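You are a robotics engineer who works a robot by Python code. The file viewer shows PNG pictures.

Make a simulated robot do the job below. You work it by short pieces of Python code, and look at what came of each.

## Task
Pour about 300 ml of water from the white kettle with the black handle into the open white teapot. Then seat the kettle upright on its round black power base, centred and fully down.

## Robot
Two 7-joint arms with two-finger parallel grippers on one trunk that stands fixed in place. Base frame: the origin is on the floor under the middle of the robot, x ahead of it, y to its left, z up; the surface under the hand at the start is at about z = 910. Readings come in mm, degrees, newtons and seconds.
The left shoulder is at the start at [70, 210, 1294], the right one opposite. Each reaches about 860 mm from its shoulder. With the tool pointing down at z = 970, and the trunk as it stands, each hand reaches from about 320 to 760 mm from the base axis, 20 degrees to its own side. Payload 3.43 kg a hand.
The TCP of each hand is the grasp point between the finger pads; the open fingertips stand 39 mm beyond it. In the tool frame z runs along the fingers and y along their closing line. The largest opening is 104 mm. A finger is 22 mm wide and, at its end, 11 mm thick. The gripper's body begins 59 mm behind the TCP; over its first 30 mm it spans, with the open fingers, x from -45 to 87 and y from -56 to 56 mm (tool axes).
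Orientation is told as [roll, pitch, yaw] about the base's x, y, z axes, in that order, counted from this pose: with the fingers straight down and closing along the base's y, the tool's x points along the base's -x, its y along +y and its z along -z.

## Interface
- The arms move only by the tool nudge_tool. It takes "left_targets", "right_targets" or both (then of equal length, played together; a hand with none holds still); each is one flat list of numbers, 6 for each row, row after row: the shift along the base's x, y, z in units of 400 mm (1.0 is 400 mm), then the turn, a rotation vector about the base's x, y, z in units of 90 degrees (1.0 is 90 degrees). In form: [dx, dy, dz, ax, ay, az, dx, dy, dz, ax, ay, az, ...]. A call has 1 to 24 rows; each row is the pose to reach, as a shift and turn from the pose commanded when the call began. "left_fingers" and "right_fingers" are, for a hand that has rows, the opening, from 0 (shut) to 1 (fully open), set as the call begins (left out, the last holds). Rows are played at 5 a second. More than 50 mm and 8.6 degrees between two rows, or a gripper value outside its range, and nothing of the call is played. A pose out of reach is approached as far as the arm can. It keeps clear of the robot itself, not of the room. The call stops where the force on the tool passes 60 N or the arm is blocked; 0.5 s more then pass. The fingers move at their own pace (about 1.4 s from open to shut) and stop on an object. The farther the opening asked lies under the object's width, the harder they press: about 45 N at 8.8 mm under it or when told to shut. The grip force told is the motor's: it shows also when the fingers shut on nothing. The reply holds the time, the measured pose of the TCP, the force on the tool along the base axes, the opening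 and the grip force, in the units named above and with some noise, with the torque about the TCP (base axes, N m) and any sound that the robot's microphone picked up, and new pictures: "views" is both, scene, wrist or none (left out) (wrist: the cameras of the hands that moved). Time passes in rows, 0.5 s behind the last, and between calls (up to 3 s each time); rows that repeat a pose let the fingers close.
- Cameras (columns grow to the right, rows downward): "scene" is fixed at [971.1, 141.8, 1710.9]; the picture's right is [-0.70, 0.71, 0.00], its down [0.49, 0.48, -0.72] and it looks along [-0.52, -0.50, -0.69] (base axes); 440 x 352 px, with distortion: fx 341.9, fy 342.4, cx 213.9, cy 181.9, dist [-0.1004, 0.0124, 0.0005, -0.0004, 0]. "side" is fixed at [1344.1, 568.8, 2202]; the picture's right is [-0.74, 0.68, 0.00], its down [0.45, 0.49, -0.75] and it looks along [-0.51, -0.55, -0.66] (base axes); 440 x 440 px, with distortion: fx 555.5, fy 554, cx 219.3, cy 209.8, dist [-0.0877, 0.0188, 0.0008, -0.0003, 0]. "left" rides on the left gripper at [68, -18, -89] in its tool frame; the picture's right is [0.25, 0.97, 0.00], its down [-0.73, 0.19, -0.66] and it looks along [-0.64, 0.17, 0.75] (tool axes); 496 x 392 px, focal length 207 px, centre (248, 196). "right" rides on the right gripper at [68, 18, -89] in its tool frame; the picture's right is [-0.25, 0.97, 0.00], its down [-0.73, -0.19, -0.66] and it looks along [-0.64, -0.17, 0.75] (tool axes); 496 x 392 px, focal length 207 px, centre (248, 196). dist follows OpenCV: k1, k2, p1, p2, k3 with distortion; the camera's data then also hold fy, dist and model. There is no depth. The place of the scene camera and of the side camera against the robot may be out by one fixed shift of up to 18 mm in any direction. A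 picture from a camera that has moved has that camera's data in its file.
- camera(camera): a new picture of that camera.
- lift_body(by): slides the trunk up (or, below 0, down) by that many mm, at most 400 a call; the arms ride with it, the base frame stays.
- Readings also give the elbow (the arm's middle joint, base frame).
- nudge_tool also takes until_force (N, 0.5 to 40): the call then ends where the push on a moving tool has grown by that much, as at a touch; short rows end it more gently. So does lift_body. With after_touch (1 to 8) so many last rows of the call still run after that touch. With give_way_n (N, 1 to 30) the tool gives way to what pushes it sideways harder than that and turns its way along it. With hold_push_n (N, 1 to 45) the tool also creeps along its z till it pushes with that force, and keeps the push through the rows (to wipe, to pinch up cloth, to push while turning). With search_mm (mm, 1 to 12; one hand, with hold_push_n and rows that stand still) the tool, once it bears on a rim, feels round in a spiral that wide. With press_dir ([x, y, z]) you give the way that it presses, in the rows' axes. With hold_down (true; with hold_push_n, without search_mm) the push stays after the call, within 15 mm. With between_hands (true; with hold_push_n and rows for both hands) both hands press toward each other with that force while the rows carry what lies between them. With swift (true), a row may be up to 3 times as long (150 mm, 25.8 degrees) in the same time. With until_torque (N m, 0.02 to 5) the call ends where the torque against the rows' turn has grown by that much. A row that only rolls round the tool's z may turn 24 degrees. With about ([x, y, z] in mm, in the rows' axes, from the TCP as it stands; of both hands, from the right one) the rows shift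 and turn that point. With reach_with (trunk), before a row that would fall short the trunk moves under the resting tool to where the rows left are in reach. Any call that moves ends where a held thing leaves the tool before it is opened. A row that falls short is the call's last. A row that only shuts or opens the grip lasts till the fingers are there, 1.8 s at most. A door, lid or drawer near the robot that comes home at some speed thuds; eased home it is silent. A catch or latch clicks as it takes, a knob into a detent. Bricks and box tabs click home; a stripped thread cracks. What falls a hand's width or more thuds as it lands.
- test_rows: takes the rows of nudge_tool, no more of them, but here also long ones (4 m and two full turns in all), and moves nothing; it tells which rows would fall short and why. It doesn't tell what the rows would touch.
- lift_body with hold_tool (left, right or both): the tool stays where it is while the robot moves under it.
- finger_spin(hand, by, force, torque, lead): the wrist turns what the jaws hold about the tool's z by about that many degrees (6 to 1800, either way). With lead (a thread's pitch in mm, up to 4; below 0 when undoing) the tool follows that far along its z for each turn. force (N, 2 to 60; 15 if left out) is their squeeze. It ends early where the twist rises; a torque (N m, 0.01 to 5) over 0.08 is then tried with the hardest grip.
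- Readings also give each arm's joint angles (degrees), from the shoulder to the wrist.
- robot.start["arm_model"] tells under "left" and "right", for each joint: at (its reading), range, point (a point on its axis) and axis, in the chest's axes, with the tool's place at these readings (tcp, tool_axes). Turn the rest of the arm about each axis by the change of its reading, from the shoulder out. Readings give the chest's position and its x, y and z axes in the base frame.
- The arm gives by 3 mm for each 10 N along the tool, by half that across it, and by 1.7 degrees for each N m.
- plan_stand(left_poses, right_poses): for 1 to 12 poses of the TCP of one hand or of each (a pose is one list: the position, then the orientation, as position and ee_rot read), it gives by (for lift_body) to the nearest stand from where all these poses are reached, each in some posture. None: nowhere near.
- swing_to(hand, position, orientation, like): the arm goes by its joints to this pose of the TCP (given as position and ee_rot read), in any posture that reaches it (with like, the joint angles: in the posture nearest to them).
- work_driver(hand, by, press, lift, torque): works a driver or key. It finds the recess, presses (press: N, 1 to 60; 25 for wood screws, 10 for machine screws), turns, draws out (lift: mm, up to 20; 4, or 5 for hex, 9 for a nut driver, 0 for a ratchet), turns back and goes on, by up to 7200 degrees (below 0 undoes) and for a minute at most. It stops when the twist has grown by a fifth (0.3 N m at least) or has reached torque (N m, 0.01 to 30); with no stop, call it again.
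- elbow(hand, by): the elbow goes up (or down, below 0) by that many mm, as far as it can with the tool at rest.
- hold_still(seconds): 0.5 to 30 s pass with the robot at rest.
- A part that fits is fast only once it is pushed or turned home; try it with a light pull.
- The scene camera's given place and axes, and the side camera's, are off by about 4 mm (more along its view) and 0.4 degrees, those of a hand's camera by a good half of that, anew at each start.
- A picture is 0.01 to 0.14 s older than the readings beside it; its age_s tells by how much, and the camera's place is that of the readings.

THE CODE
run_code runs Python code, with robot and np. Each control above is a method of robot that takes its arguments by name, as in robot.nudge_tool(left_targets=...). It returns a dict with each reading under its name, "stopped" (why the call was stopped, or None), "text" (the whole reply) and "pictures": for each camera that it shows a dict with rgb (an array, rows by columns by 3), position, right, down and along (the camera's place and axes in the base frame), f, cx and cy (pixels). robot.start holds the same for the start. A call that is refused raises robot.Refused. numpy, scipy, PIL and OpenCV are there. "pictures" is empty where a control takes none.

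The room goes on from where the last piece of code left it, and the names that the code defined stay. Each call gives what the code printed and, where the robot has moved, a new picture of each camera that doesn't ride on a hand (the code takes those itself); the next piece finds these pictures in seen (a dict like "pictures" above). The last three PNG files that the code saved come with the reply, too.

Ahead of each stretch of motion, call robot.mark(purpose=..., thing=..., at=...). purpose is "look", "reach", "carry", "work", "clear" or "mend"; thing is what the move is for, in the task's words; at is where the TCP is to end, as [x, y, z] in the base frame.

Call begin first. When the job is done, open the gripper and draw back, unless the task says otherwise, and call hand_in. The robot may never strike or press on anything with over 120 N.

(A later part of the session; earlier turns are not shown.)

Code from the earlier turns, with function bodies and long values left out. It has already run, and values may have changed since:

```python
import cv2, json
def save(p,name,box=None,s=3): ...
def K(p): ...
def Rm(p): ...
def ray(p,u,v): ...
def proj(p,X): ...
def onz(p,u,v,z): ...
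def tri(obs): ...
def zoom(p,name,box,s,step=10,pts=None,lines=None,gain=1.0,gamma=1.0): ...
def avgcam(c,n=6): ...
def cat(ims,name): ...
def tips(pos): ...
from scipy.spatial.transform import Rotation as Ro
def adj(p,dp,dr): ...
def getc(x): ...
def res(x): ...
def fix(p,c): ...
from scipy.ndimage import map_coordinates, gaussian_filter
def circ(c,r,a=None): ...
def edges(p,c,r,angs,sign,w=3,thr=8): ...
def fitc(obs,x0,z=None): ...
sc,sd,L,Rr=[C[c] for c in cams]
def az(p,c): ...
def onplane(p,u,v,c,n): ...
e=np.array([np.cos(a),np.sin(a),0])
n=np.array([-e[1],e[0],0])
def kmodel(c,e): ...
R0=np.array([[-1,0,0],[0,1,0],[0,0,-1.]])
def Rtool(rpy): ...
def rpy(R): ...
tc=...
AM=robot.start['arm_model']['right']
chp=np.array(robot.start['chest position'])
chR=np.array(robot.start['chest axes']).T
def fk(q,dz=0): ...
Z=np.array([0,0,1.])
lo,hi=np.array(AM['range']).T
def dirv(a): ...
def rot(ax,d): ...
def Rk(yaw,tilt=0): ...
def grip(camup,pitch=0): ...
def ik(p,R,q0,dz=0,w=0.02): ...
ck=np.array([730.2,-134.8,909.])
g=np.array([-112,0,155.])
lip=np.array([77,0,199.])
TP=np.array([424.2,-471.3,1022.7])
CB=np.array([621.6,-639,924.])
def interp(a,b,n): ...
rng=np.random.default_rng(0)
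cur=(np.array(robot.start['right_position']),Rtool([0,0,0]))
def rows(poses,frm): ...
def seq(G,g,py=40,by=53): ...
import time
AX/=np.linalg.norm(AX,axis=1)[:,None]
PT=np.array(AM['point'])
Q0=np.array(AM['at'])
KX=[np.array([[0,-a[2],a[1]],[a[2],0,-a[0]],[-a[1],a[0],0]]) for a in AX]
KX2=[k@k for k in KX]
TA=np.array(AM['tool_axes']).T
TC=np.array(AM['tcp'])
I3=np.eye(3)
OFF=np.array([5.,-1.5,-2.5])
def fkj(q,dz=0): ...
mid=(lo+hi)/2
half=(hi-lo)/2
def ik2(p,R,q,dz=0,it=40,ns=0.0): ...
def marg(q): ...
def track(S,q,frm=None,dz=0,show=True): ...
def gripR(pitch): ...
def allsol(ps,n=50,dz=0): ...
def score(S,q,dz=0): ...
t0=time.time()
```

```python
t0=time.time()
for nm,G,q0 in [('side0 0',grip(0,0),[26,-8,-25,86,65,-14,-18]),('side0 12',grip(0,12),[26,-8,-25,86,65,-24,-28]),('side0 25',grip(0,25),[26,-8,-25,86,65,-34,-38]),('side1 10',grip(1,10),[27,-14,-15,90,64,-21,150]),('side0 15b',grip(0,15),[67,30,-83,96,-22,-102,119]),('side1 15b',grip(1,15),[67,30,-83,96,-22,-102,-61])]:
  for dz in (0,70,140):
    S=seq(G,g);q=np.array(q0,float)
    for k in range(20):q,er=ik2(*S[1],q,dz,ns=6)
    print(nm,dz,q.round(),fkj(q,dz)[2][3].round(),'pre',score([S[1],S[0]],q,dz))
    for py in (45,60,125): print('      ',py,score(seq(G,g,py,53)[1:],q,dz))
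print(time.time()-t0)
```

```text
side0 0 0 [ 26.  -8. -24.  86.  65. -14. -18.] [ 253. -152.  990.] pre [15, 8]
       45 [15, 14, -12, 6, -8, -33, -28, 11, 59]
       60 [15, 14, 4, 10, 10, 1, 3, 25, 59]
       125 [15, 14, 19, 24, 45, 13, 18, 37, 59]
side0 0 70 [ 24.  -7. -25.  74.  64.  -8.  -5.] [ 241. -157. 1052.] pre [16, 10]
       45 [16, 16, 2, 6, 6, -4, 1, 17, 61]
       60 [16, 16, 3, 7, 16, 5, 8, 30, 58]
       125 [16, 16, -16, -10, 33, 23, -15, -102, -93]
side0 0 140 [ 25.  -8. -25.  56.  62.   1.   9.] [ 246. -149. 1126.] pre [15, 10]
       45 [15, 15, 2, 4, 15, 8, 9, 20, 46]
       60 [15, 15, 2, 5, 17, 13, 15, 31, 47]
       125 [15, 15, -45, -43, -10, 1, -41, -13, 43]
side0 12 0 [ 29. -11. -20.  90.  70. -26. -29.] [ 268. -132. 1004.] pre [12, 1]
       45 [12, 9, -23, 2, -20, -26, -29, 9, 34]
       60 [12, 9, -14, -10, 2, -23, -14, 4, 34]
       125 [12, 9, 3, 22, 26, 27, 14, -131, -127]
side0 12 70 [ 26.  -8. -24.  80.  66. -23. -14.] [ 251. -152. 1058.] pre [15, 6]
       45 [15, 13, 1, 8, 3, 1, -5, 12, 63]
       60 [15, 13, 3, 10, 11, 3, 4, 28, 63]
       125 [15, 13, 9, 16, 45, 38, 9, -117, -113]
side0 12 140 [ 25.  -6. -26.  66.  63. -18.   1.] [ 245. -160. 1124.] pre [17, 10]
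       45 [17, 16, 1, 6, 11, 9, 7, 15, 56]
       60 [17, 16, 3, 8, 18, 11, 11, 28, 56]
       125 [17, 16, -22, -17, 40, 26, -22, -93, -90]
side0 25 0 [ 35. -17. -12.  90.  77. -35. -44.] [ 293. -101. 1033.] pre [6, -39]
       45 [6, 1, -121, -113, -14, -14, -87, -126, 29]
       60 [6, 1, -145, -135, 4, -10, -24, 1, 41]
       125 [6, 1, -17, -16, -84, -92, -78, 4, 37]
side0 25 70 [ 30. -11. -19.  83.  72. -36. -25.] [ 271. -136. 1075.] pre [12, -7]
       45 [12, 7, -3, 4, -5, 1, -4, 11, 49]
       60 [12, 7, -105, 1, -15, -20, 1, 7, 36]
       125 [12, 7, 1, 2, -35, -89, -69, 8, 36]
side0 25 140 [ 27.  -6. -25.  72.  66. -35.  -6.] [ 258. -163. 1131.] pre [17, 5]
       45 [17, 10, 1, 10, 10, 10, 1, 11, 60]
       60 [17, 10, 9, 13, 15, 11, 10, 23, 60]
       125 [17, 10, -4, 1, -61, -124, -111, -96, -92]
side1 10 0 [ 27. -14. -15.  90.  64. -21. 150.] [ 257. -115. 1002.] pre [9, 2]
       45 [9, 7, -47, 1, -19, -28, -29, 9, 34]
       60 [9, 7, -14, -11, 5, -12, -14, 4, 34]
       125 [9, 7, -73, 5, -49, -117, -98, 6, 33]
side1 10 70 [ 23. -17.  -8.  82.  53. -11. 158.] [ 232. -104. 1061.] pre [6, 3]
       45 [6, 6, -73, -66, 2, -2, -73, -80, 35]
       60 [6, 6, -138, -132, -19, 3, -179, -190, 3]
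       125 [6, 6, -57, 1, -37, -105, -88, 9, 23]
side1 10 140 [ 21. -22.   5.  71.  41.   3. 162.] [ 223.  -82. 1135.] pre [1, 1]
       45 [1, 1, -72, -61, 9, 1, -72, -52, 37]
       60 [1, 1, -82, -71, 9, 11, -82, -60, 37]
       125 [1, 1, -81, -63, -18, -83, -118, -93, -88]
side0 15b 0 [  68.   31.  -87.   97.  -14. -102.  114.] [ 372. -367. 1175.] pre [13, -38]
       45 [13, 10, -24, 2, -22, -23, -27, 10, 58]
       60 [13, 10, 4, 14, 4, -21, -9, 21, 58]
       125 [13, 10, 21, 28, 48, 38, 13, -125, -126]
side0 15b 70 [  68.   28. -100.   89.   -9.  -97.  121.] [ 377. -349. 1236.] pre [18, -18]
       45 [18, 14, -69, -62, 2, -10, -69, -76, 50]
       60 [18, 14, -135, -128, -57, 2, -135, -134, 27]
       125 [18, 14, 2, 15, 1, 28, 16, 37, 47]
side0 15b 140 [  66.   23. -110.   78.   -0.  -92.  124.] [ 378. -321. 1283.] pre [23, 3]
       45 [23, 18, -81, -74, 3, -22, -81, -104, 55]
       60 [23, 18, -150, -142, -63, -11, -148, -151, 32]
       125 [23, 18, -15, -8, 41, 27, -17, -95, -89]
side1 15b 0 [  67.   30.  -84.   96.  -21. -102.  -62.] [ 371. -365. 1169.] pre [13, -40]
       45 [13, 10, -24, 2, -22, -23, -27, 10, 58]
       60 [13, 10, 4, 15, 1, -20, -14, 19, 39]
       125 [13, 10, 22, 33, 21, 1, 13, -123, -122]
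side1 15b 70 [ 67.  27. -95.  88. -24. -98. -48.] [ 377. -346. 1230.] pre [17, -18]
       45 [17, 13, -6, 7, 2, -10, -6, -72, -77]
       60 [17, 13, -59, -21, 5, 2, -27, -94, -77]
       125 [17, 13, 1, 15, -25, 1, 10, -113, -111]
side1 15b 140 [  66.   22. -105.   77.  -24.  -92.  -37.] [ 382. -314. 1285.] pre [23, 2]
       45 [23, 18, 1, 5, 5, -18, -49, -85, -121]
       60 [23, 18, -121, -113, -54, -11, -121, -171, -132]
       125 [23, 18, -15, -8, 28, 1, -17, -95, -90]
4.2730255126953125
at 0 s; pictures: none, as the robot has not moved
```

```python
G=grip(0,10);dz=120
S=seq(G,g,60,75)
q=np.array([25,-6,-26,66,63,-18,1.])
for k in range(20):q,er=ik2(*S[1],q,dz,ns=6)
qg=q
for nm,pp in [('pre',S[0]),('pre+50',(S[0][0]+50*Z,S[0][1])),('pre2',(S[0][0]+[-20,-40,60],rot(Z,12)@S[0][1]))]:
    q=qg
    for k in range(20):q,er=ik2(*pp,q,dz,ns=6)
    print(nm,pp[0],rpy(pp[1]),q.round(),er)
    a=fkj(Q0,dz)[0];b=pp[0];u=(b-a)/np.linalg.norm(b-a)
    for t in np.linspace(0,1,11):
        p,R,pts,_=fkj(Q0+(q-Q0)*t,dz);d=p-a
        print('   ',p.round(),R[:,2],'dev',round(np.linalg.norm(d-(d@u)*u)),'elb',pts[3].round(),'wr',pts[5].round())
track(S[1:],qg,None,dz)
print(robot.plan_stand(right_poses=[[*map(float,p),*map(float,rpy(R))] for p,R in S])['text'])
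```

```text
pre [ 576.28 -159.05 1083.1 ] [ -0. -80. -37.] [ 12. -15. -29.  89.  71.  -9. -18.] 4.763564339683485e-05
    [ 409. -424. 1391.] [ 0. -0. -1.] dev 0 elb [ 164. -442. 1669.] wr [ 408. -424. 1590.]
    [ 446. -439. 1342.] [ 0.22  0.26 -0.94] dev 49 elb [ 140. -506. 1601.] wr [ 402. -491. 1530.]
    [ 486. -442. 1302.] [ 0.45  0.46 -0.76] dev 87 elb [ 120. -549. 1518.] wr [ 396. -534. 1455.]
    [ 524. -438. 1271.] [ 0.65  0.57 -0.5 ] dev 116 elb [ 106. -566. 1425.] wr [ 393. -552. 1371.]
    [ 556. -432. 1246.] [ 0.81  0.55 -0.2 ] dev 139 elb [ 100. -557. 1330.] wr [ 395. -542. 1286.]
    [ 582. -422. 1221.] [0.91 0.41 0.07] dev 156 elb [ 102. -522. 1240.] wr [ 400. -504. 1207.]
    [ 599. -406. 1192.] [0.95 0.18 0.26] dev 162 elb [ 112. -464. 1164.] wr [ 409. -441. 1141.]
    [ 607. -376. 1158.] [ 0.94 -0.09  0.32] dev 155 elb [ 127. -388. 1107.] wr [ 419. -357. 1094.]
    [ 606. -326. 1124.] [ 0.9  -0.35  0.26] dev 129 elb [ 144. -298. 1074.] wr [ 426. -257. 1073.]
    [ 597. -254. 1096.] [ 0.85 -0.53  0.08] dev 78 elb [ 159. -202. 1066.] wr [ 428. -149. 1080.]
    [ 576. -159. 1083.] [ 0.79 -0.59 -0.17] dev 0 elb [ 170. -106. 1085.] wr [ 419.  -41. 1118.]
pre+50 [ 576.28 -159.05 1133.1 ] [ -0. -80. -37.] [ 14. -17. -29.  97.  73. -12. -29.] 5.191313790298514e-05
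    [ 409. -424. 1391.] [ 0. -0. -1.] dev 0 elb [ 164. -442. 1669.] wr [ 408. -424. 1590.]
    [ 445. -436. 1341.] [ 0.22  0.26 -0.94] dev 49 elb [ 139. -507. 1601.] wr [ 401. -488. 1528.]
    [ 484. -432. 1301.] [ 0.45  0.48 -0.76] dev 83 elb [ 119. -549. 1516.] wr [ 395. -527. 1453.]
    [ 521. -420. 1275.] [ 0.64  0.59 -0.48] dev 105 elb [ 105. -566. 1421.] wr [ 393. -539. 1371.]
    [ 555. -407. 1259.] [ 0.8   0.58 -0.16] dev 122 elb [ 101. -556. 1325.] wr [ 396. -523. 1291.]
    [ 580. -395. 1246.] [0.89 0.44 0.13] dev 134 elb [ 105. -519. 1235.] wr [ 403. -482. 1219.]
    [ 596. -380. 1230.] [0.92 0.19 0.34] dev 140 elb [ 117. -459. 1159.] wr [ 413. -419. 1162.]
    [ 604. -356. 1206.] [ 0.91 -0.1   0.41] dev 135 elb [ 134. -380. 1104.] wr [ 423. -336. 1125.]
    [ 604. -315. 1177.] [ 0.87 -0.37  0.32] dev 114 elb [ 152. -288. 1073.] wr [ 430. -241. 1113.]
    [ 595. -250. 1149.] [ 0.83 -0.55  0.11] dev 71 elb [ 168. -190. 1069.] wr [ 430. -140. 1127.]
    [ 576. -159. 1133.] [ 0.79 -0.59 -0.17] dev 0 elb [ 179.  -94. 1092.] wr [ 419.  -41. 1168.]
pre2 [ 556.28 -199.05 1143.1 ] [ -0. -80. -25.] [  6.  -5. -28. 115.  63. -27. -30.] 6.15717556647083e-05
    [ 409. -424. 1391.] [ 0. -0. -1.] dev 0 elb [ 164. -442. 1669.] wr [ 408. -424. 1590.]
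    [ 439. -434. 1334.] [ 0.19  0.22 -0.96] dev 48 elb [ 143. -503. 1606.] wr [ 400. -478. 1525.]
    [ 471. -424. 1288.] [ 0.39  0.42 -0.82] dev 74 elb [ 124. -545. 1528.] wr [ 393. -508. 1451.]
    [ 504. -403. 1257.] [ 0.58  0.55 -0.59] dev 85 elb [ 109. -565. 1442.] wr [ 388. -513. 1375.]
    [ 534. -378. 1242.] [ 0.75  0.59 -0.31] dev 88 elb [  99. -562. 1353.] wr [ 385. -495. 1304.]
    [ 557. -358. 1237.] [ 0.87  0.5  -0.03] dev 90 elb [  96. -536. 1267.] wr [ 385. -458. 1243.]
    [ 572. -343. 1233.] [0.93 0.31 0.19] dev 93 elb [  99. -489. 1190.] wr [ 386. -404. 1196.]
    [ 579. -329. 1222.] [0.96 0.05 0.29] dev 90 elb [ 106. -424. 1128.] wr [ 388. -339. 1165.]
    [ 577. -307. 1200.] [ 0.95 -0.2   0.25] dev 78 elb [ 117. -345. 1084.] wr [ 388. -267. 1151.]
    [ 570. -267. 1170.] [ 0.92 -0.38  0.07] dev 50 elb [ 130. -257. 1063.] wr [ 386. -191. 1156.]
    [ 556. -199. 1143.] [ 0.89 -0.42 -0.17] dev 0 elb [ 140. -166. 1065.] wr [ 378. -116. 1178.]
    [ 663. -224. 1064.] [ 25.  -6. -27.  69.  65. -17.  -1.] err 0 m 17 elb [ 245. -162. 1104.] wr [ 506. -106. 1099.]
    [ 663. -224. 1124.] [ 26.  -6. -27.  80.  68. -23. -13.] err 0 m 16 elb [ 254. -159. 1109.] wr [ 506. -106. 1159.]
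    [ 310. -670. 1199.] [-64.  43.  52. 115.   6. -14.  66.] err 0 m 2 elb [-138. -469. 1287.] wr [ 140. -571. 1233.]
    [ 324. -645. 1165.] [-42.  30.  47. 117.  -1. -22.  13.] err 0 m 6 elb [-110. -406. 1177.] wr [ 164. -529. 1194.]
    [ 353. -595. 1199.] [-32.  24.  43. 127.   3. -34. -24.] err 0 m 17 elb [ -73. -374. 1131.] wr [ 198. -471. 1217.]
    [ 389. -532. 1232.] [-17.  13.  35. 136.  11. -42. -71.] err 0 m 8 elb [  -1. -310. 1078.] wr [ 236. -404. 1235.]
    [ 310. -670. 1199.] [-42.  31.  63. 114. -22. -15.  57.] err 0 m 9 elb [-110. -418. 1187.] wr [ 140. -571. 1233.]
    [ 593. -747. 1179.] [ 23.  57.   9.  47. -26.   8.  41.] err 0 m 27 elb [ 175. -512. 1250.] wr [ 403. -696. 1214.]
    [ 593. -747. 1079.] [ 42.  51. -34.  11.  -2.  36.  58.] err 1 m 9 elb [ 252. -475. 1251.] wr [ 403. -696. 1114.]
by: None
at 0 s; pictures: scene, side
```

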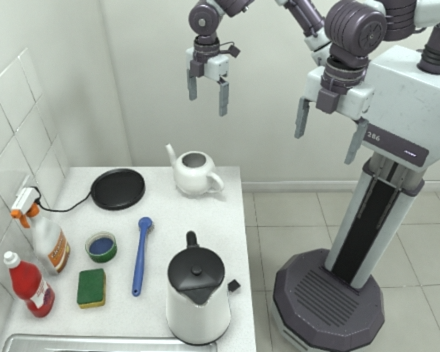

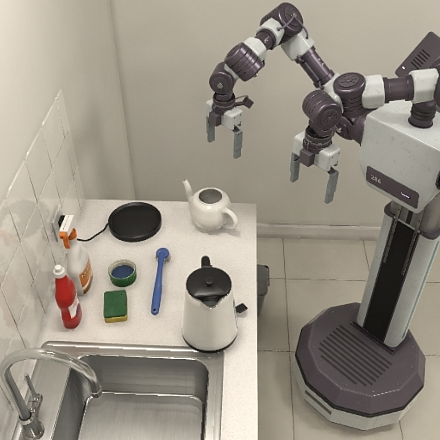

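```python
def ps_(S): return robot.plan_stand(right_poses=[[*map(float,p),*map(float,rpy(R))] for p,R in S])['by']
for pitch in (2,10,20,35):
    S=seq(grip(0,pitch),g,60,70)
    print(pitch,[ps_([s_]) for s_ in S], 'pre60',ps_([(S[1][0]-60*S[1][1][:,2],S[1][1])]),'all',ps_(S[1:]))
```

```text
2 [-700.0, 0.0, 0.0, 0.0, 0.0, 0.0, 0.0, 0.0, -100.0, -200.0] pre60 0.0 all -100.0
10 [None, 0.0, 0.0, 0.0, 0.0, 0.0, 100.0, 0.0, 0.0, -100.0] pre60 0.0 all -200.0
20 [100.0, 0.0, 0.0, 0.0, 0.0, 0.0, 100.0, 0.0, 0.0, -100.0] pre60 0.0 all -200.0
35 [100.0, 0.0, 0.0, 0.0, 0.0, 0.0, 0.0, 0.0, 0.0, -100.0] pre60 0.0 all 0.0
at 0 s; pictures: scene, side
```

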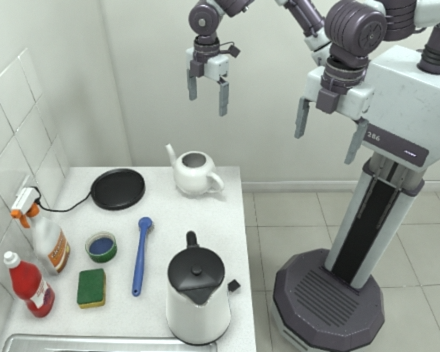

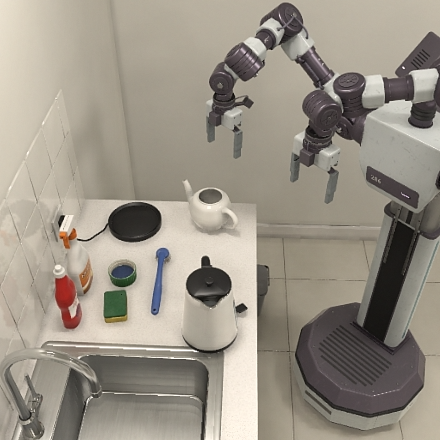

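```python
cat([zoom(sc,None,(330,30,440,230),4),zoom(sd,None,(320,60,440,260),4)],'a.png')
for y in (-120,-100,-80): print(onplane(sc,364,143,np.array([0,y,0.]),np.array([0,1.,0])),onplane(sc,418,172,np.array([0,-y,0.]),np.array([0,1.,0])))
for pitch in (5,15,25):
    S=seq(grip(0,pitch),g,60,70)
    print(pitch,[ps_([(S[1][0]-d*S[1][1][:,2]-[0,0,h],S[1][1])]) for h in (0,120) for d in (0,30,60,75,90,105)])
    for dz in (0,120):
        q=qg
        for d in (0,60,90):
            pp=(S[1][0]-d*S[1][1][:,2],S[1][1])
            print('  ',dz,d,[(q.round().astype(int).tolist(),fkj(q,dz)[2][3].round().tolist()) for q in allsol(pp,25,dz)])
```

```text
[ -37.88 -120.   1028.4 ] [ 548.47  120.   1426.96]
[  36.   -100.   1079.09] [ 294.11  100.   1250.16]
[ 109.88  -80.   1129.78] [  39.74   80.   1073.36]
5 [0.0, 0.0, 0.0, 0.0, 100.0, None, -100.0, -100.0, 0.0, 0.0, 0.0, 100.0]
   0 0 [([27, -9, -23, 88, 67, -19, -23], [258.0, -145.0, 994.0]), ([77, 28, -106, 94, -11, -105, 125], [391.0, -351.0, 1208.0])]
   0 60 [([21, -14, -26, 97, 71, -15, -31], [222.0, -112.0, 983.0])]
   0 90 [([18, -17, -28, 101, 73, -12, -35], [203.0, -96.0, 980.0])]
   120 0 [([70, 19, -123, 76, 6, -98, 127], [392.0, -301.0, 1279.0]), ([24, -7, -25, 66, 63, -9, 1], [241.0, -154.0, 1102.0])]
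   120 60 [([17, -11, -28, 77, 67, -7, -7], [200.0, -133.0, 1088.0]), ([68, 18, -118, 86, -5, -109, 135], [390.0, -296.0, 1271.0])]
   120 90 [([13, -13, -29, 81, 68, -4, -10], [179.0, -120.0, 1084.0])]
15 [0.0, 0.0, 0.0, 0.0, 100.0, 100.0, -100.0, 0.0, 0.0, 0.0, 0.0, 0.0]
   0 0 [([30, -12, -19, 90, 71, -28, -32], [273.0, -126.0, 1009.0]), ([67, 30, -83, 96, -22, -102, 119], [371.0, -365.0, 1168.0])]
   0 60 [([72, 29, -96, 106, 2, -113, 105], [382.0, -357.0, 1187.0]), ([26, -19, -21, 101, 76, -23, -44], [243.0, -85.0, 1005.0])]
   0 90 [([23, -22, -23, 105, 79, -20, -48], [228.0, -67.0, 1005.0])]
   120 0 [([26, -5, -29, 72, 67, -25, -3], [251.0, -167.0, 1106.0]), ([67, 24, -108, 82, -2, -94, 123], [379.0, -330.0, 1271.0]), ([81, -2, -141, 66, -83, -56, -136], [420.0, -180.0, 1334.0]), ([71, 11, -106, 66, -83, -84, -161], [405.0, -251.0, 1287.0]), ([67, 23, -115, 80, 27, -94, 101], [379.0, -325.0, 1266.0])]
   120 60 [([18, -12, -26, 84, 70, -19, -16], [209.0, -126.0, 1094.0]), ([65, 24, -103, 92, -10, -105, 128], [376.0, -328.0, 1262.0])]
   120 90 [([66, 23, -108, 97, 0, -110, 122], [381.0, -321.0, 1267.0]), ([15, -15, -27, 89, 72, -17, -21], [190.0, -109.0, 1091.0])]
25 [0.0, 0.0, 0.0, 0.0, 100.0, 100.0, 0.0, 0.0, 0.0, 0.0, 0.0, 0.0]
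   0 0 [([104, 3, -138, 89, -82, -39, -138], [425.0, -213.0, 1356.0]), ([35, -17, -12, 90, 77, -35, -44], [293.0, -101.0, 1033.0]), ([56, 28, -59, 97, -30, -101, 109], [352.0, -355.0, 1121.0]), ([63, 31, -79, 98, 11, -100, 84], [360.0, -370.0, 1150.0])]
   0 60 [([60, 29, -72, 108, -3, -112, 92], [360.0, -358.0, 1138.0]), ([112, -7, -145, 101, -83, -29, -121], [409.0, -153.0, 1400.0])]
   0 90 []
   120 0 [([60, 28, -90, 85, -3, -90, 111], [358.0, -350.0, 1246.0]), ([28, -6, -26, 75, 69, -37, -10], [263.0, -163.0, 1114.0]), ([83, 7, -128, 72, -79, -57, -150], [425.0, -229.0, 1352.0])]
   120 60 [([57, 27, -82, 96, -17, -102, 118], [351.0, -347.0, 1234.0]), ([22, -15, -21, 88, 74, -30, -28], [228.0, -110.0, 1107.0])]
   120 90 [([20, -18, -21, 94, 76, -27, -34], [213.0, -89.0, 1108.0]), ([62, 27, -95, 101, 7, -107, 105], [363.0, -345.0, 1253.0])]
at 0 s; pictures: scene, side, a.png
```

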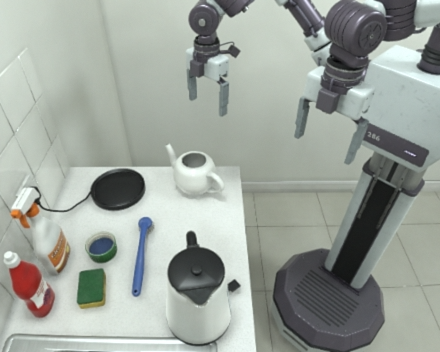

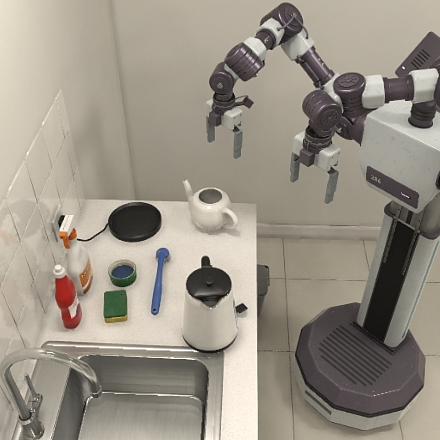

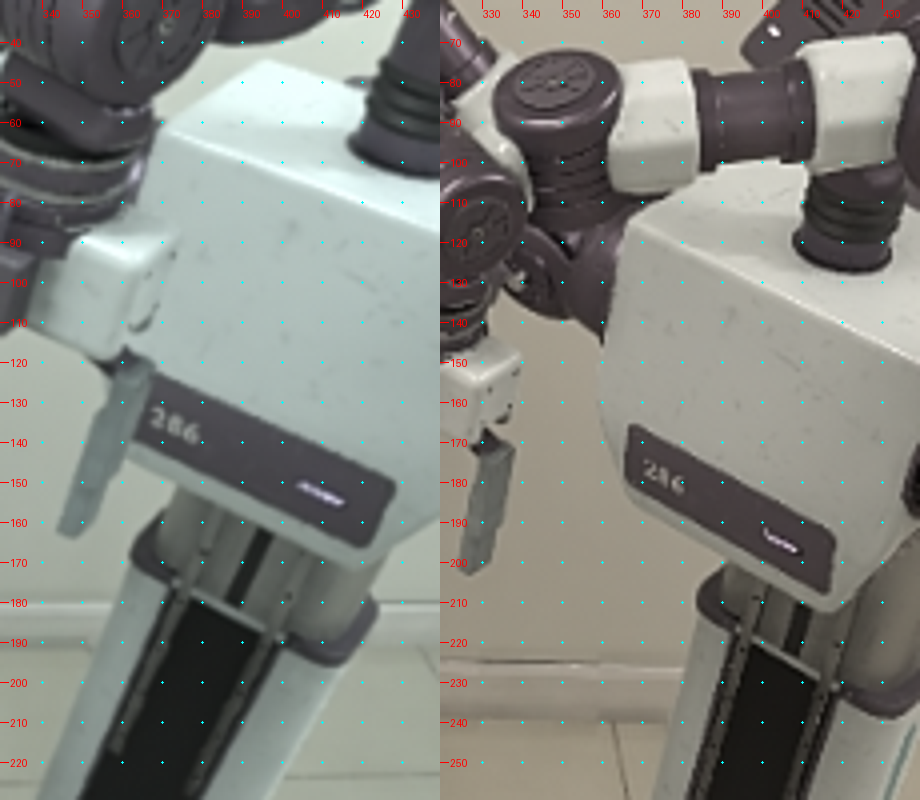

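```python
dz=80
def campose(p,R,hand='right'):
    s_=1 if hand=='right' else -1
    return {'position':p+R@np.array([68,18*s_,-89.]),'right':R@[-0.253*s_,0.967,0],'down':R@[-0.73,-0.191*s_,-0.656],'along':R@[-0.635,-0.166*s_,0.755],'f':207.2,'cx':248,'cy':196}
W1=(np.array([575,-195,1120.]),Rk(68)@grip(0,28))
q=qg
for k in range(25):q,er=ik2(*W1,q,dz,ns=6)
q1=q;print(rpy(W1[1]),q,er)
for t in np.linspace(0,1,11):
    p,R,pts,_=fkj(Q0+(q-Q0)*t,dz);print('   ',p.round(),R[:,2],'elb',pts[3].round(),'wr',pts[5].round())
print(proj(campose(*W1),kmodel(ck,e)[2]))
S=seq(grip(0,12),g,60,70);S[0]=(S[1][0]-62*S[1][1][:,2],S[1][1])
track([W1]+S,q1,None,dz);
```

```text
[ -0. -62. -22.] [ 18.95 -18.98 -14.63 117.27  77.27 -45.54 -63.05] 0.0008530706596868161
    [ 409. -424. 1351.] [ 0. -0. -1.] elb [ 164. -442. 1629.] wr [ 408. -424. 1550.]
    [ 451. -430. 1305.] [ 0.26  0.23 -0.94] elb [ 137. -507. 1561.] wr [ 399. -477. 1492.]
    [ 497. -418. 1279.] [ 0.52  0.43 -0.74] elb [ 116. -550. 1476.] wr [ 393. -504. 1426.]
    [ 539. -402. 1278.] [ 0.74  0.53 -0.42] elb [ 105. -566. 1381.] wr [ 392. -508. 1361.]
    [ 570. -395. 1292.] [ 0.88  0.48 -0.05] elb [ 104. -555. 1284.] wr [ 395. -490. 1302.]
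    [ 587. -403. 1305.] [0.93 0.27 0.26] elb [ 114. -518. 1195.] wr [ 402. -456. 1254.]
    [ 591. -417. 1299.] [ 0.91 -0.05  0.41] elb [ 132. -457. 1120.] wr [ 409. -408. 1216.]
    [ 588. -421. 1265.] [ 0.86 -0.36  0.36] elb [ 155. -377. 1067.] wr [ 417. -349. 1193.]
    [ 585. -392. 1209.] [ 0.82 -0.56  0.13] elb [ 179. -284. 1039.] wr [ 421. -281. 1183.]
    [ 582. -317. 1151.] [ 0.81 -0.55 -0.19] elb [ 199. -185. 1039.] wr [ 421. -207. 1190.]
    [ 575. -195. 1120.] [ 0.82 -0.33 -0.47] elb [ 210.  -89. 1066.] wr [ 412. -129. 1214.]
[[309.52 120.64]
 [257.55 132.45]
 [222.28 -34.98]
 [271.98 -42.42]]
    [ 575. -195. 1120.] [ 19. -19. -15. 117.  77. -46. -63.] err 0 m 4 elb [ 210.  -89. 1066.] wr [ 412. -129. 1214.]
    [ 614. -188. 1077.] [ 18. -14. -24.  90.  69. -17. -23.] err 0 m 5 elb [ 208. -114. 1057.] wr [ 458.  -70. 1118.]
    [ 663. -224. 1064.] [ 25.  -9. -22.  79.  64. -20. -13.] err 0 m 10 elb [ 246. -146. 1067.] wr [ 507. -107. 1105.]
    [ 663. -224. 1124.] [ 28.  -9. -22.  87.  70. -26. -24.] err 0 m 14 elb [ 263. -142. 1078.] wr [ 507. -107. 1165.]
    [ 310. -670. 1199.] [-63.  42.  64. 118.  -9. -18.  72.] err 0 m 3 elb [-140. -467. 1247.] wr [ 141. -572. 1240.]
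    [ 324. -645. 1165.] [-38.  29.  57. 122. -15. -30.  18.] err 0 m 7 elb [ -97. -407. 1128.] wr [ 167. -526. 1199.]
    [ 353. -595. 1199.] [-26.  24.  51. 133. -11. -44. -19.] err 0 m 11 elb [ -46. -375. 1079.] wr [ 202. -466. 1220.]
    [ 389. -532. 1232.] [ -6.   8.  44. 140.  -4. -52. -72.] err 0 m 4 elb [  62. -284. 1024.] wr [ 241. -399. 1236.]
    [ 310. -670. 1199.] [-43.  35.  70. 118. -32. -20.  65.] err 0 m 5 elb [-106. -437. 1164.] wr [ 141. -572. 1240.]
    [ 583. -744. 1179.] [ 16.  60.  14.  62. -24.  -5.  50.] err 0 m 26 elb [ 149. -521. 1213.] wr [ 400. -678. 1221.]
    [ 583. -744. 1079.] [ 19.  53.   8.  47. -17.   6.  41.] err 0 m 45 elb [ 171. -497. 1182.] wr [ 400. -678. 1121.]
at 0 s; pictures: none, as the robot has not moved
```

```python
dz=90
W1=(np.array([570,-210,1110.]),Rk(71)@grip(0,24))
q=qg
for k in range(25):q,er=ik2(*W1,q,dz,ns=6)
q1=q;print(q1,fkj(q1,dz)[2][3])
robot.mark(purpose='reach',thing='white kettle with the black handle',at=[663,-224,1064])
r=robot.lift_body(by=dz);print(r['text'])
try:
    r=robot.swing_to(hand='right',position=[float(x) for x in W1[0]],orientation=[float(x) for x in rpy(W1[1])],like=[float(x) for x in q1]);print(r['text'])
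except robot.Refused as ex: print('refused',ex)
H1=avgcam('right',4);L1=avgcam('left',4)
zoom(H1,'a.png',(0,0,496,392),2,step=50,lines=kmodel(ck,e)[2:3],gamma=.7)
zoom(L1,'b.png',(110,80,250,225),7,gamma=.7,lines=kmodel(ck,e))
```

```text
[ 12.42  -7.68 -20.04 118.33  67.1  -48.59 -44.67] [ 177.32 -153.59 1045.98]
time: 1.7
left_position: [442.0, -65.5, 1435.6]
left_ee_rot: [0.2, 0.1, 0.0]
left_ft_force: [0.1, 0.2, 0.1]
left_wrist_torque: [-0.04, -0.02, 0.02]
left_finger_gap: 104.1
left_gripper_force: 0.0
left_joint angles: [159.2, -10.9, -137.4, 85.0, -20.5, 71.4, -156.2]
left_elbow: [212.3, 124.4, 1697.6]
right_position: [409.3, -424.3, 1359.7]
right_ee_rot: [0.1, 0.2, 0.0]
right_ft_force: [0.7, -0.7, 0.5]
right_wrist_torque: [-0.01, 0.04, -0.01]
right_finger_gap: 104.1
right_gripper_force: 0.0
right_joint angles: [-13.3, 138.3, 16.2, 103.3, -73.2, 44.2, 123.2]
right_elbow: [160.4, -437.9, 1640.4]
trunk travel left (down, up): [-879.0, 61.0]
chest position: [5.5, -3.4, 1382.5]
chest axes: [[1.0, 0.0, -0.0032], [0.0, 1.0, 0.0023], [0.0032, -0.0023, 1.0]]
time: 6.6
left_position: [441.9, -63.9, 1436.1]
left_ee_rot: [0.1, 0.1, 0.0]
left_ft_force: [1.3, -0.8, -0.5]
left_wrist_torque: [0.03, -0.02, 0.03]
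left_finger_gap: 104.1
left_gripper_force: 0.1
left_joint angles: [159.3, -10.8, -137.2, 85.2, -20.6, 71.3, -156.1]
left_elbow: [212.6, 124.8, 1696.9]
right_position: [571.0, -210.9, 1110.1]
right_ee_rot: [-0.1, -65.8, -19.0]
right_ft_force: [-1.1, -0.1, 0.1]
right_wrist_torque: [0.02, 0.02, -0.01]
right_finger_gap: 104.1
right_gripper_force: 0.1
right_joint angles: [79.7, 39.5, -120.5, 120.2, 20.5, -95.1, 101.2]
right_elbow: [351.0, -416.5, 1319.2]
trunk travel left (down, up): [-879.0, 61.0]
chest position: [4.8, -0.6, 1384.6]
chest axes: [[1.0, 0.0, -0.0036], [0.0, 1.0, 0.0014], [0.0036, -0.0014, 1.0]]
at 7 s; pictures: scene, side, a.png, b.png
```

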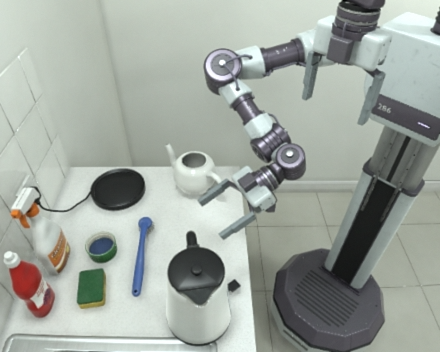

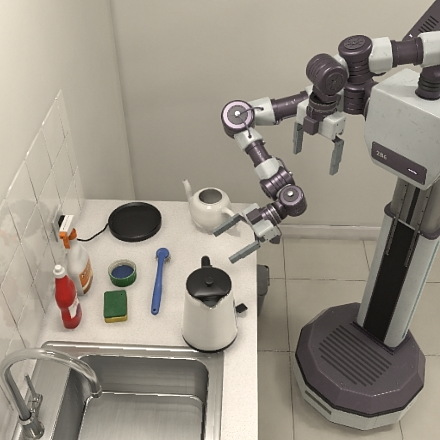

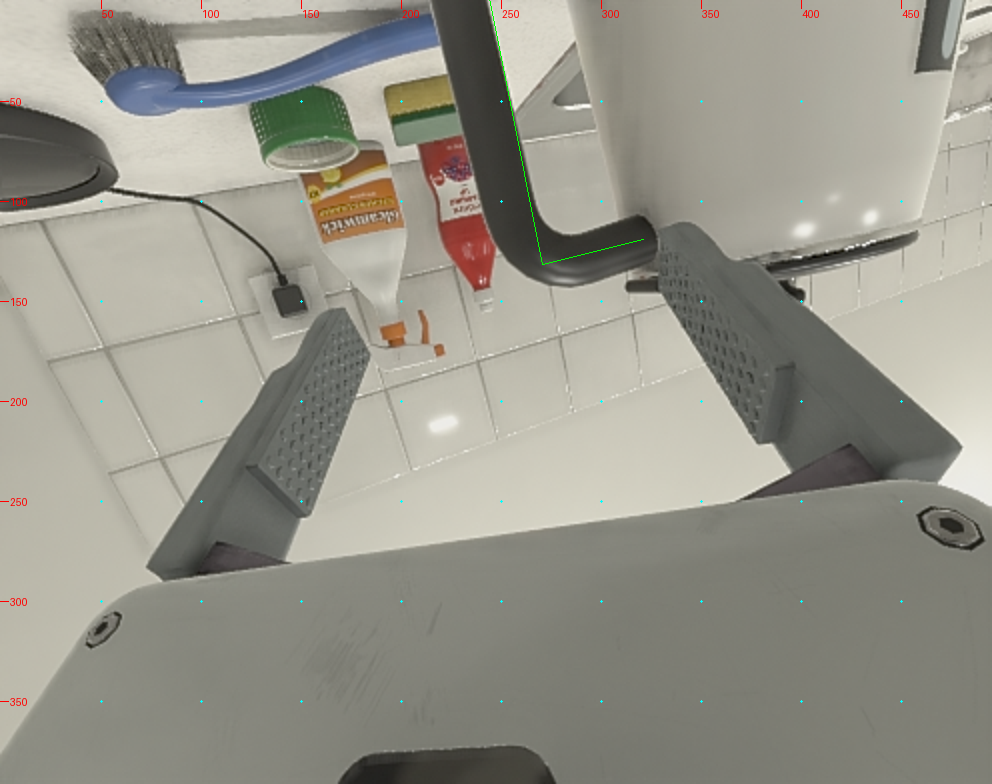

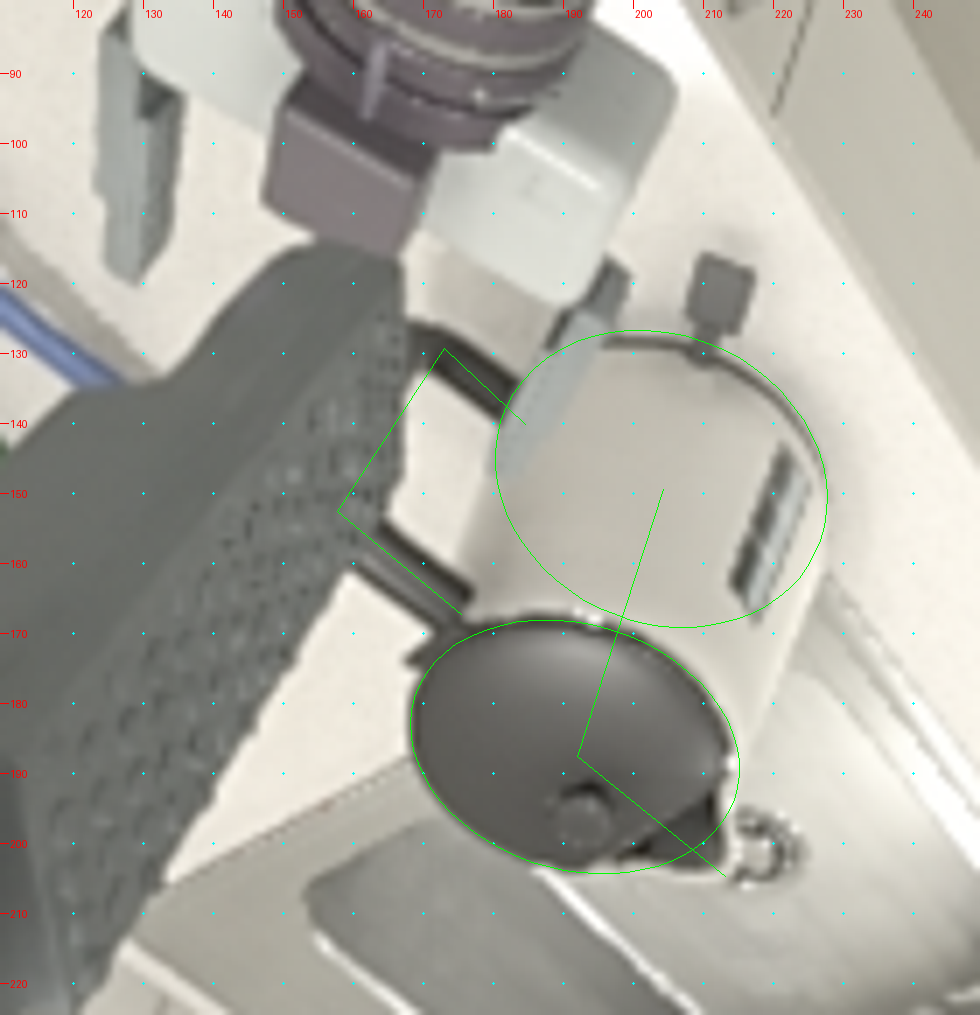

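```python
zoom(H1,'a.png',(200,0,350,160),6,gamma=.5)
gy=np.asarray(H1['rgb']).mean(2)
def cross(v,u0,u1,sign,gy=gy):
    uu=np.arange(u0,u1,.1);d=np.gradient(map_coordinates(gy,[np.full(len(uu),v),uu],order=3))*sign;return uu[d.argmax()]
for v,(a0,b0) in {3:(216,245),25:(219,249),70:(231,258),85:(235,261),100:(240,265),110:(243,269)}.items():
    a_=cross(v,a0-4,a0+4,-1);b_=cross(v,b0-4,b0+4,1)
    A_,B_=[onplane(H1,u,v,ck,n) for u in (a_,b_)]
    print(v,round(a_,1),round(b_,1),np.array([(A_-ck)@e,A_[2],(B_-ck)@e,B_[2]]))
for uv in [(283,0),(296,58),(310,108),(285,116),(300,112),(290,141.5),(310,136),(313,142),(458,116)]:
    X=onplane(H1,*uv,ck,n);print(uv,np.array([(X-ck)@e,X[2]]))
cur=W1
g=np.array([-119,0,148.])
for pitch in (12,22,32):
  for py in (55,62,120):
    S=seq(grip(0,pitch),g,py,65);S[0]=(S[1][0]-60*S[1][1][:,2],S[1][1])
    print(pitch,py,robot.test_rows(right_targets=rows(S,cur))['text'])
```

```text
3 215.6 244.0 [-135.4   983.22 -112.95  986.03]
25 220.6 249.4 [-135.43  998.01 -112.08 1001.28]
70 232.6 259.9 [-134.03 1030.9  -110.65 1034.98]
85 236.5 263.5 [-133.62 1042.67 -110.04 1047.06]
100 239.6 267.3 [-133.88 1054.74 -109.24 1059.65]
110 242.6 271.4 [-133.24 1063.21 -107.23 1068.61]
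(283, 0) [-79.95 988.07]
(296, 58) [ -76.24 1031.37]
(310, 108) [ -69.8  1074.58]
(285, 116) [ -95.45 1076.36]
(300, 112) [ -80.28 1075.99]
(290, 141.5) [ -94.91 1099.95]
(310, 136) [ -73.89 1099.61]
(313, 142) [ -71.7  1105.92]
(458, 116) [ 102.85 1118.57]
12 55 right hand would fall short: row 4, 5, 6, 7, 8, 9, 10 (row 4: joint 3, 7 at its end (1 is at the shoulder); short by 262.0 mm and 1.0 degrees; another posture of the arm reaches the last pose; with reach_with the robot looks for a place from which the rows are in reach)
12 62 right hand would fall short: row 4, 5, 6, 7, 8, 9, 10 (row 4: joint 3, 7 at its end (1 is at the shoulder); short by 299.0 mm and 6.0 degrees; another posture of the arm reaches the last pose; with reach_with the robot looks for a place from which the rows are in reach)
12 120 every row is in reach
22 55 right hand would fall short: row 4, 5, 6, 8, 9, 10 (row 4: joint 7 at its end (1 is at the shoulder); short by 241.0 mm and 1.0 degrees; another posture of the arm reaches the last pose; with reach_with the robot looks for a place from which the rows are in reach)
22 62 right hand would fall short: row 4, 5, 6, 8, 9, 10 (row 4: joint 3, 7 at its end (1 is at the shoulder); short by 283.0 mm and 5.0 degrees; another posture of the arm reaches the last pose; with reach_with the robot looks for a place from which the rows are in reach)
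22 120 every row is in reach
32 55 right hand would fall short: row 7, 8, 9, 10 (row 7: the arm would meet the other arm; short by 14.0 mm and 4.0 degrees; another posture of the arm reaches the last pose; with reach_with the robot looks for a place from which the rows are in reach)
32 62 right hand would fall short: row 6, 7, 8 (row 6: joint 7 at its end (1 is at the shoulder); short by 29.0 mm and 10.0 degrees; another posture of the arm reaches the last pose; with reach_with the robot looks for a place from which the rows are in reach)
32 120 right hand would fall short: row 9, 10 (row 9: joint 4 at its end (1 is at the shoulder); short by 44.0 mm and 31.0 degrees; another posture of the arm reaches the last pose; with reach_with the robot looks for a place from which the rows are in reach)
at 7 s; pictures: scene, side, a.png
```

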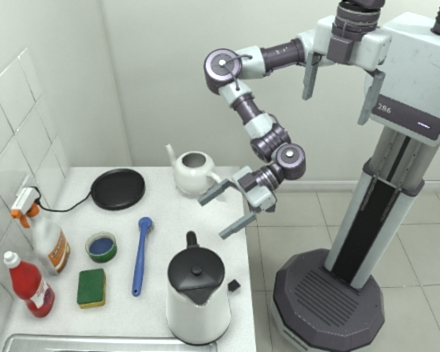

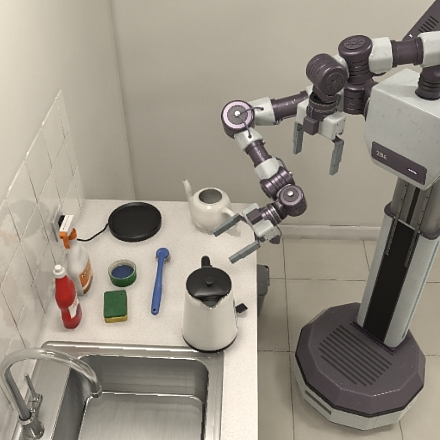

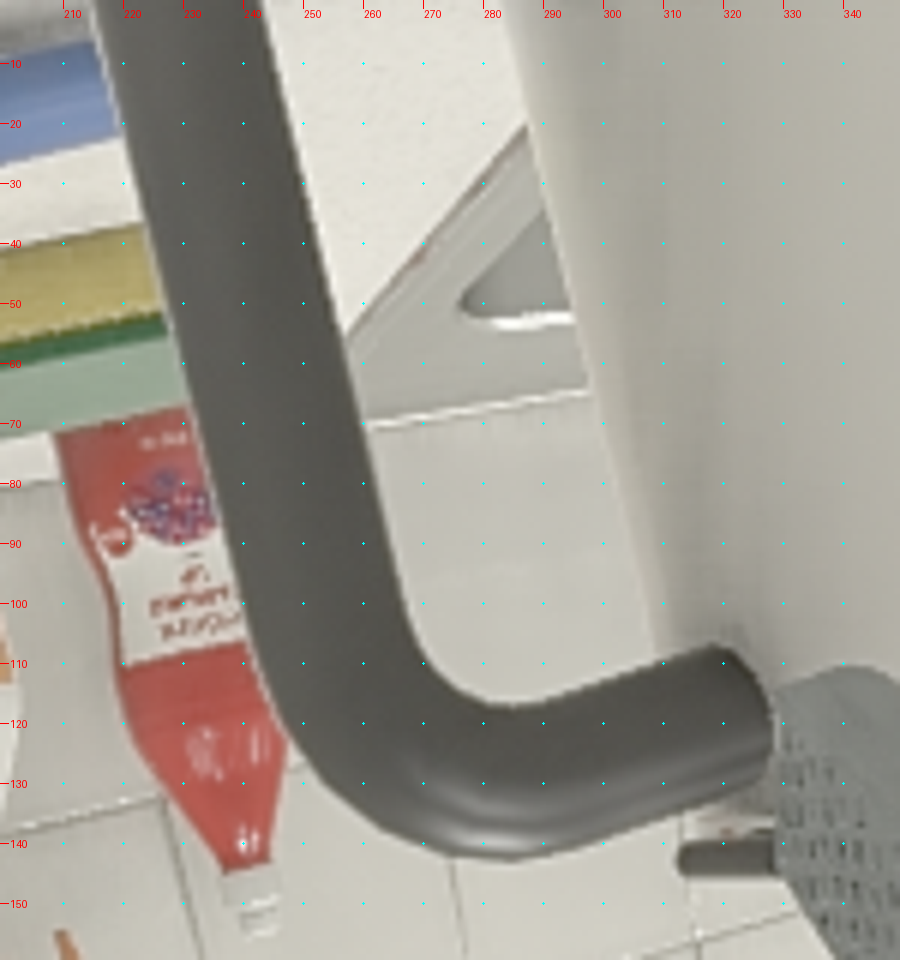

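```python
from scipy.interpolate import PchipInterpolator
def path(frm,wps,n,ease=True):
    pts=[np.r_[frm[0],0,0,0]]
    rr=np.array(rows(wps,frm)).reshape(-1,6)
    for r_ in rr: pts.append(np.r_[frm[0]+r_[:3]*400,r_[3:]*90])
    pts=np.array(pts);d=np.diff(pts,axis=0)
    s_=np.r_[0,np.cumsum(np.hypot(np.linalg.norm(d[:,:3],axis=1),4*np.linalg.norm(d[:,3:],axis=1))+1e-6)];s_/=s_[-1]
    t=np.arange(1,n+1)/n
    if ease:t=(1-np.cos(np.pi*t))/2
    return [(x[:3],Ro.from_rotvec(np.radians(x[3:])).as_matrix()@frm[1]) for x in PchipInterpolator(s_,pts)(t)]
def meas(r): return (np.array(r['right_position']),Rtool(r['right_ee_rot']))
def brief(r):
    print('t',r['time'],'stop',r['stopped'],'p',r['right_position'],r['right_ee_rot'],'F',r['right_ft_force'],'T',r['right_wrist_torque'],'gap',r['right_finger_gap'],r['right_gripper_force'],'q',r['right_joint angles'],'chest',r['chest position'][2],[ (k,r[k]) for k in r if 'sound' in k or 'hear' in k])
def play(poses,show=True,**kw):
    global cur,last
    r=robot.nudge_tool(right_targets=rows(poses,cur),**kw);last=r
    cur=poses[-1] if not r['stopped'] else meas(r)
    if show:brief(r)
    return r
G=grip(0,15);g=np.array([-122,0,153.])
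GP=(ck+Rk(53)@g,Rk(53)@G);PRE=(GP[0]-65*GP[1][:,2],GP[1])
ps=path(cur,[PRE],7)
print(robot.test_rows(right_targets=rows(ps+[GP]+seq(G,g,115,80)[2:],cur))['text'])
r=play(ps,right_fingers=0.48)
print(PRE[0],rpy(PRE[1]))
H2=avgcam('right',4)
def kmodel(c,e):
    return [circ(c,77),circ(c+200*Z,59),np.array([c-60*e+179*Z,c-122*e+179*Z,c-124*e+40*Z,c-70*e+40*Z]),np.array([c,c+200*Z,c+200*Z+77*e])]
fl=[np.array([GP[0]+GP[1]@np.array(v) for v in [(11,s_*25,0),(11,s_*42,0),(-11,s_*42,0),(-11,s_*25,0),(11,s_*25,0)]]) for s_ in (1,-1)]
m=meas(r)
fl+=[np.array([m[0]+m[1]@np.array(v) for v in [(11,s_*25,-31),(11,s_*25,39),(-11,s_*25,39),(-11,s_*25,-31)]]) for s_ in (1,-1)]
zoom(H2,'a.png',(130,0,496,300),3,step=20,lines=kmodel(ck,e)+fl,gamma=.6)
```

```text
right hand would fall short: row 16 (row 16: the arm is stretched; short by 26.0 mm and 0.0 degrees; the last pose is in reach with the trunk moved by -50.0 mm; with reach_with the robot looks for a place from which the rows are in reach)
t 8.4 stop None p [606.1, -194.2, 1078.4] [-0.9, -75.0, -35.9] F [-0.1, -0.4, 0.5] T [0.02, 0.0, -0.01] gap 50.4 0.1 q [73.5, 24.0, -119.1, 98.5, 21.2, -109.0, 108.2] chest 1383.5 []
[ 606.64 -194.45 1078.82] [  0. -75. -37.]
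at 8 s; pictures: scene, side, a.png
```

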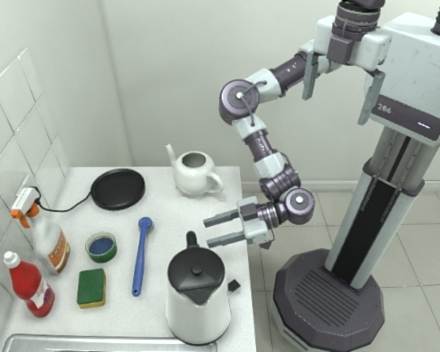

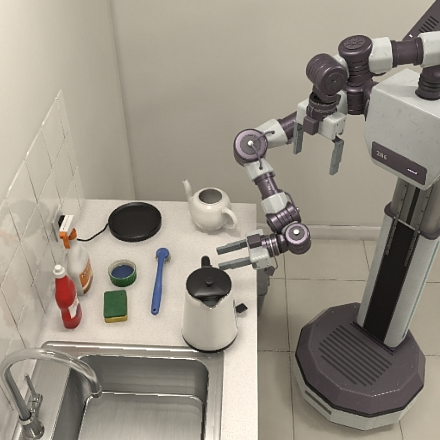

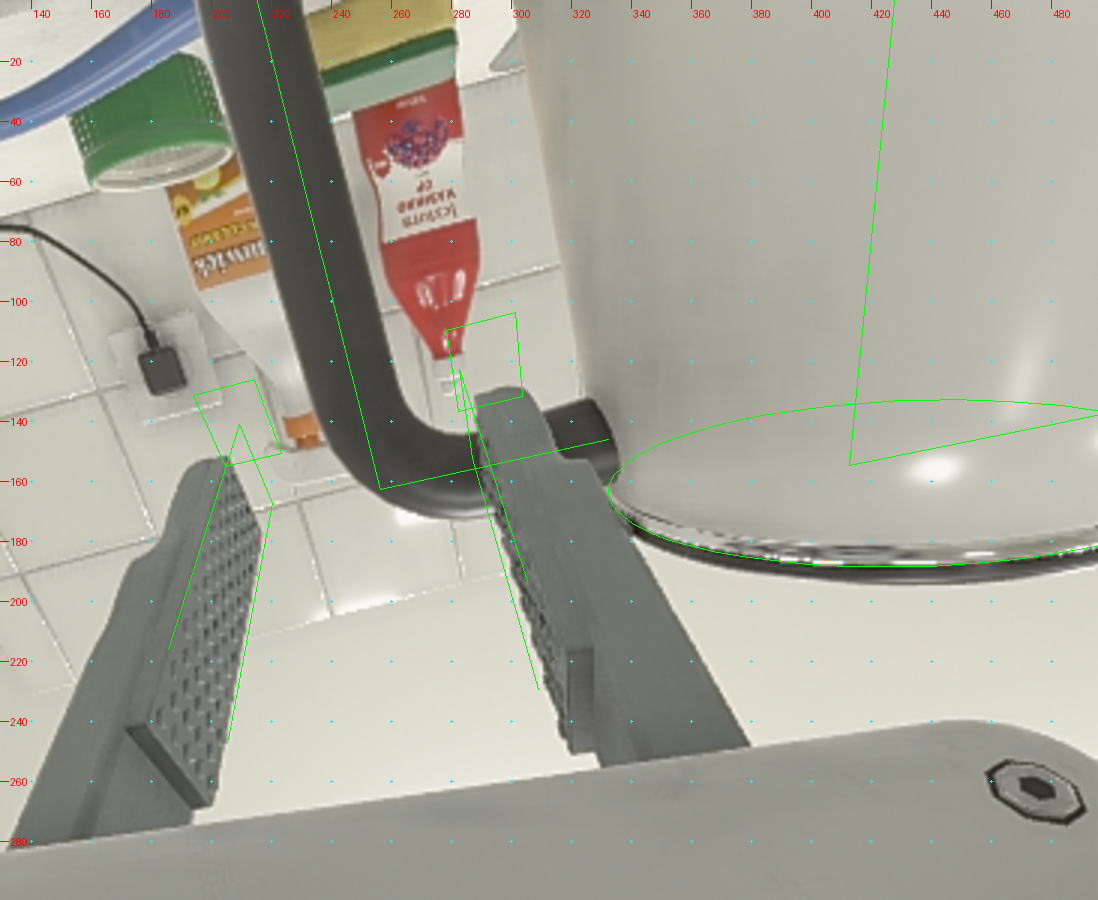

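```python
for nm,uv,y in [('tip a',(288.3,131),25.2),('pad end a',(319,216),25.2),('pad end b',(320,250),25.2),('tip a',(204.7,152),-25.2),('tip b',(216.5,177),-25.2),('pad end a',(177.3,241),-25.2),('pad end b',(200,267),-25.2)]:
    print(nm,onplane(tc,*uv,np.array([0,y,0.]),np.array([0,1.,0])))
gy=np.asarray(H2['rgb']).mean(2)
for v,(a0,b0) in {35:(205,239),70:(215,247),100:(224,255),115:(228,258)}.items():
    a_=cross(v,a0-4,a0+4,-1,gy);b_=cross(v,b0-4,b0+4,1,gy)
    A_,B_=[onplane(H2,u,v,ck,n) for u in (a_,b_)]
    print(v,round(a_,1),round(b_,1),np.array([(A_-ck)@e,A_[2],(B_-ck)@e,B_[2]]))
for u in (280,285):
    for v0,sg in ((144,-1),(172,1)):
        v=cross(u,v0-4,v0+4,sg,gy.T);X=onplane(H2,u,v,ck,n);print(u,v,(X-ck)@e,X[2])
print(H2['position'],campose(*m)['position'])
cat([zoom(sd,None,(195,290,225,315),20,step=5,gamma=.8,gain=2),zoom(sc,None,(178,280,220,312),15,step=5,gamma=.8,gain=2)],'a.png')
print(last.keys())
```

```text
tip a [28.1  25.2  -4.76]
pad end a [ 29.23  25.2  -55.15]
pad end b [ 13.4   25.2  -54.09]
tip a [ 11.72 -25.2   28.89]
tip b [ -9.37 -25.2   30.1 ]
pad end a [ 11.19 -25.2  -39.8 ]
pad end b [-10.35 -25.2  -38.75]
35 204.4 238.5 [-136.18  994.77 -114.1  1000.52]
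70 214.8 247.5 [-135.58 1015.55 -113.1  1021.23]
100 223.4 255.4 [-135.24 1035.48 -112.   1041.18]
115 227.6 259.4 [-135.13 1046.29 -111.37 1052.02]
280 143.6999999999998 -99.95373930510745 1076.96837333972
280 172.59999999999974 -104.212461706245 1101.1790857290478
285 143.6999999999998 -96.07331974892239 1077.8714984698968
285 170.09999999999988 -99.70750804717814 1099.8830327761914
[ 531.3 -117.6 1038. ] [ 533.81 -117.93 1035.68]
dict_keys(['stopped', 'text', 'time', 'left_position', 'left_ee_rot', 'left_ft_force', 'left_wrist_torque', 'left_finger_gap', 'left_gripper_force', 'left_joint angles', 'left_elbow', 'right_position', 'right_ee_rot', 'right_ft_force', 'right_wrist_torque', 'right_finger_gap', 'right_gripper_force', 'right_joint angles', 'right_elbow', "right joints allow a turn about the tool's z of", 'trunk travel left (down, up)', 'chest position', 'chest axes', 'pictures'])
at 8 s; pictures: a.png
```

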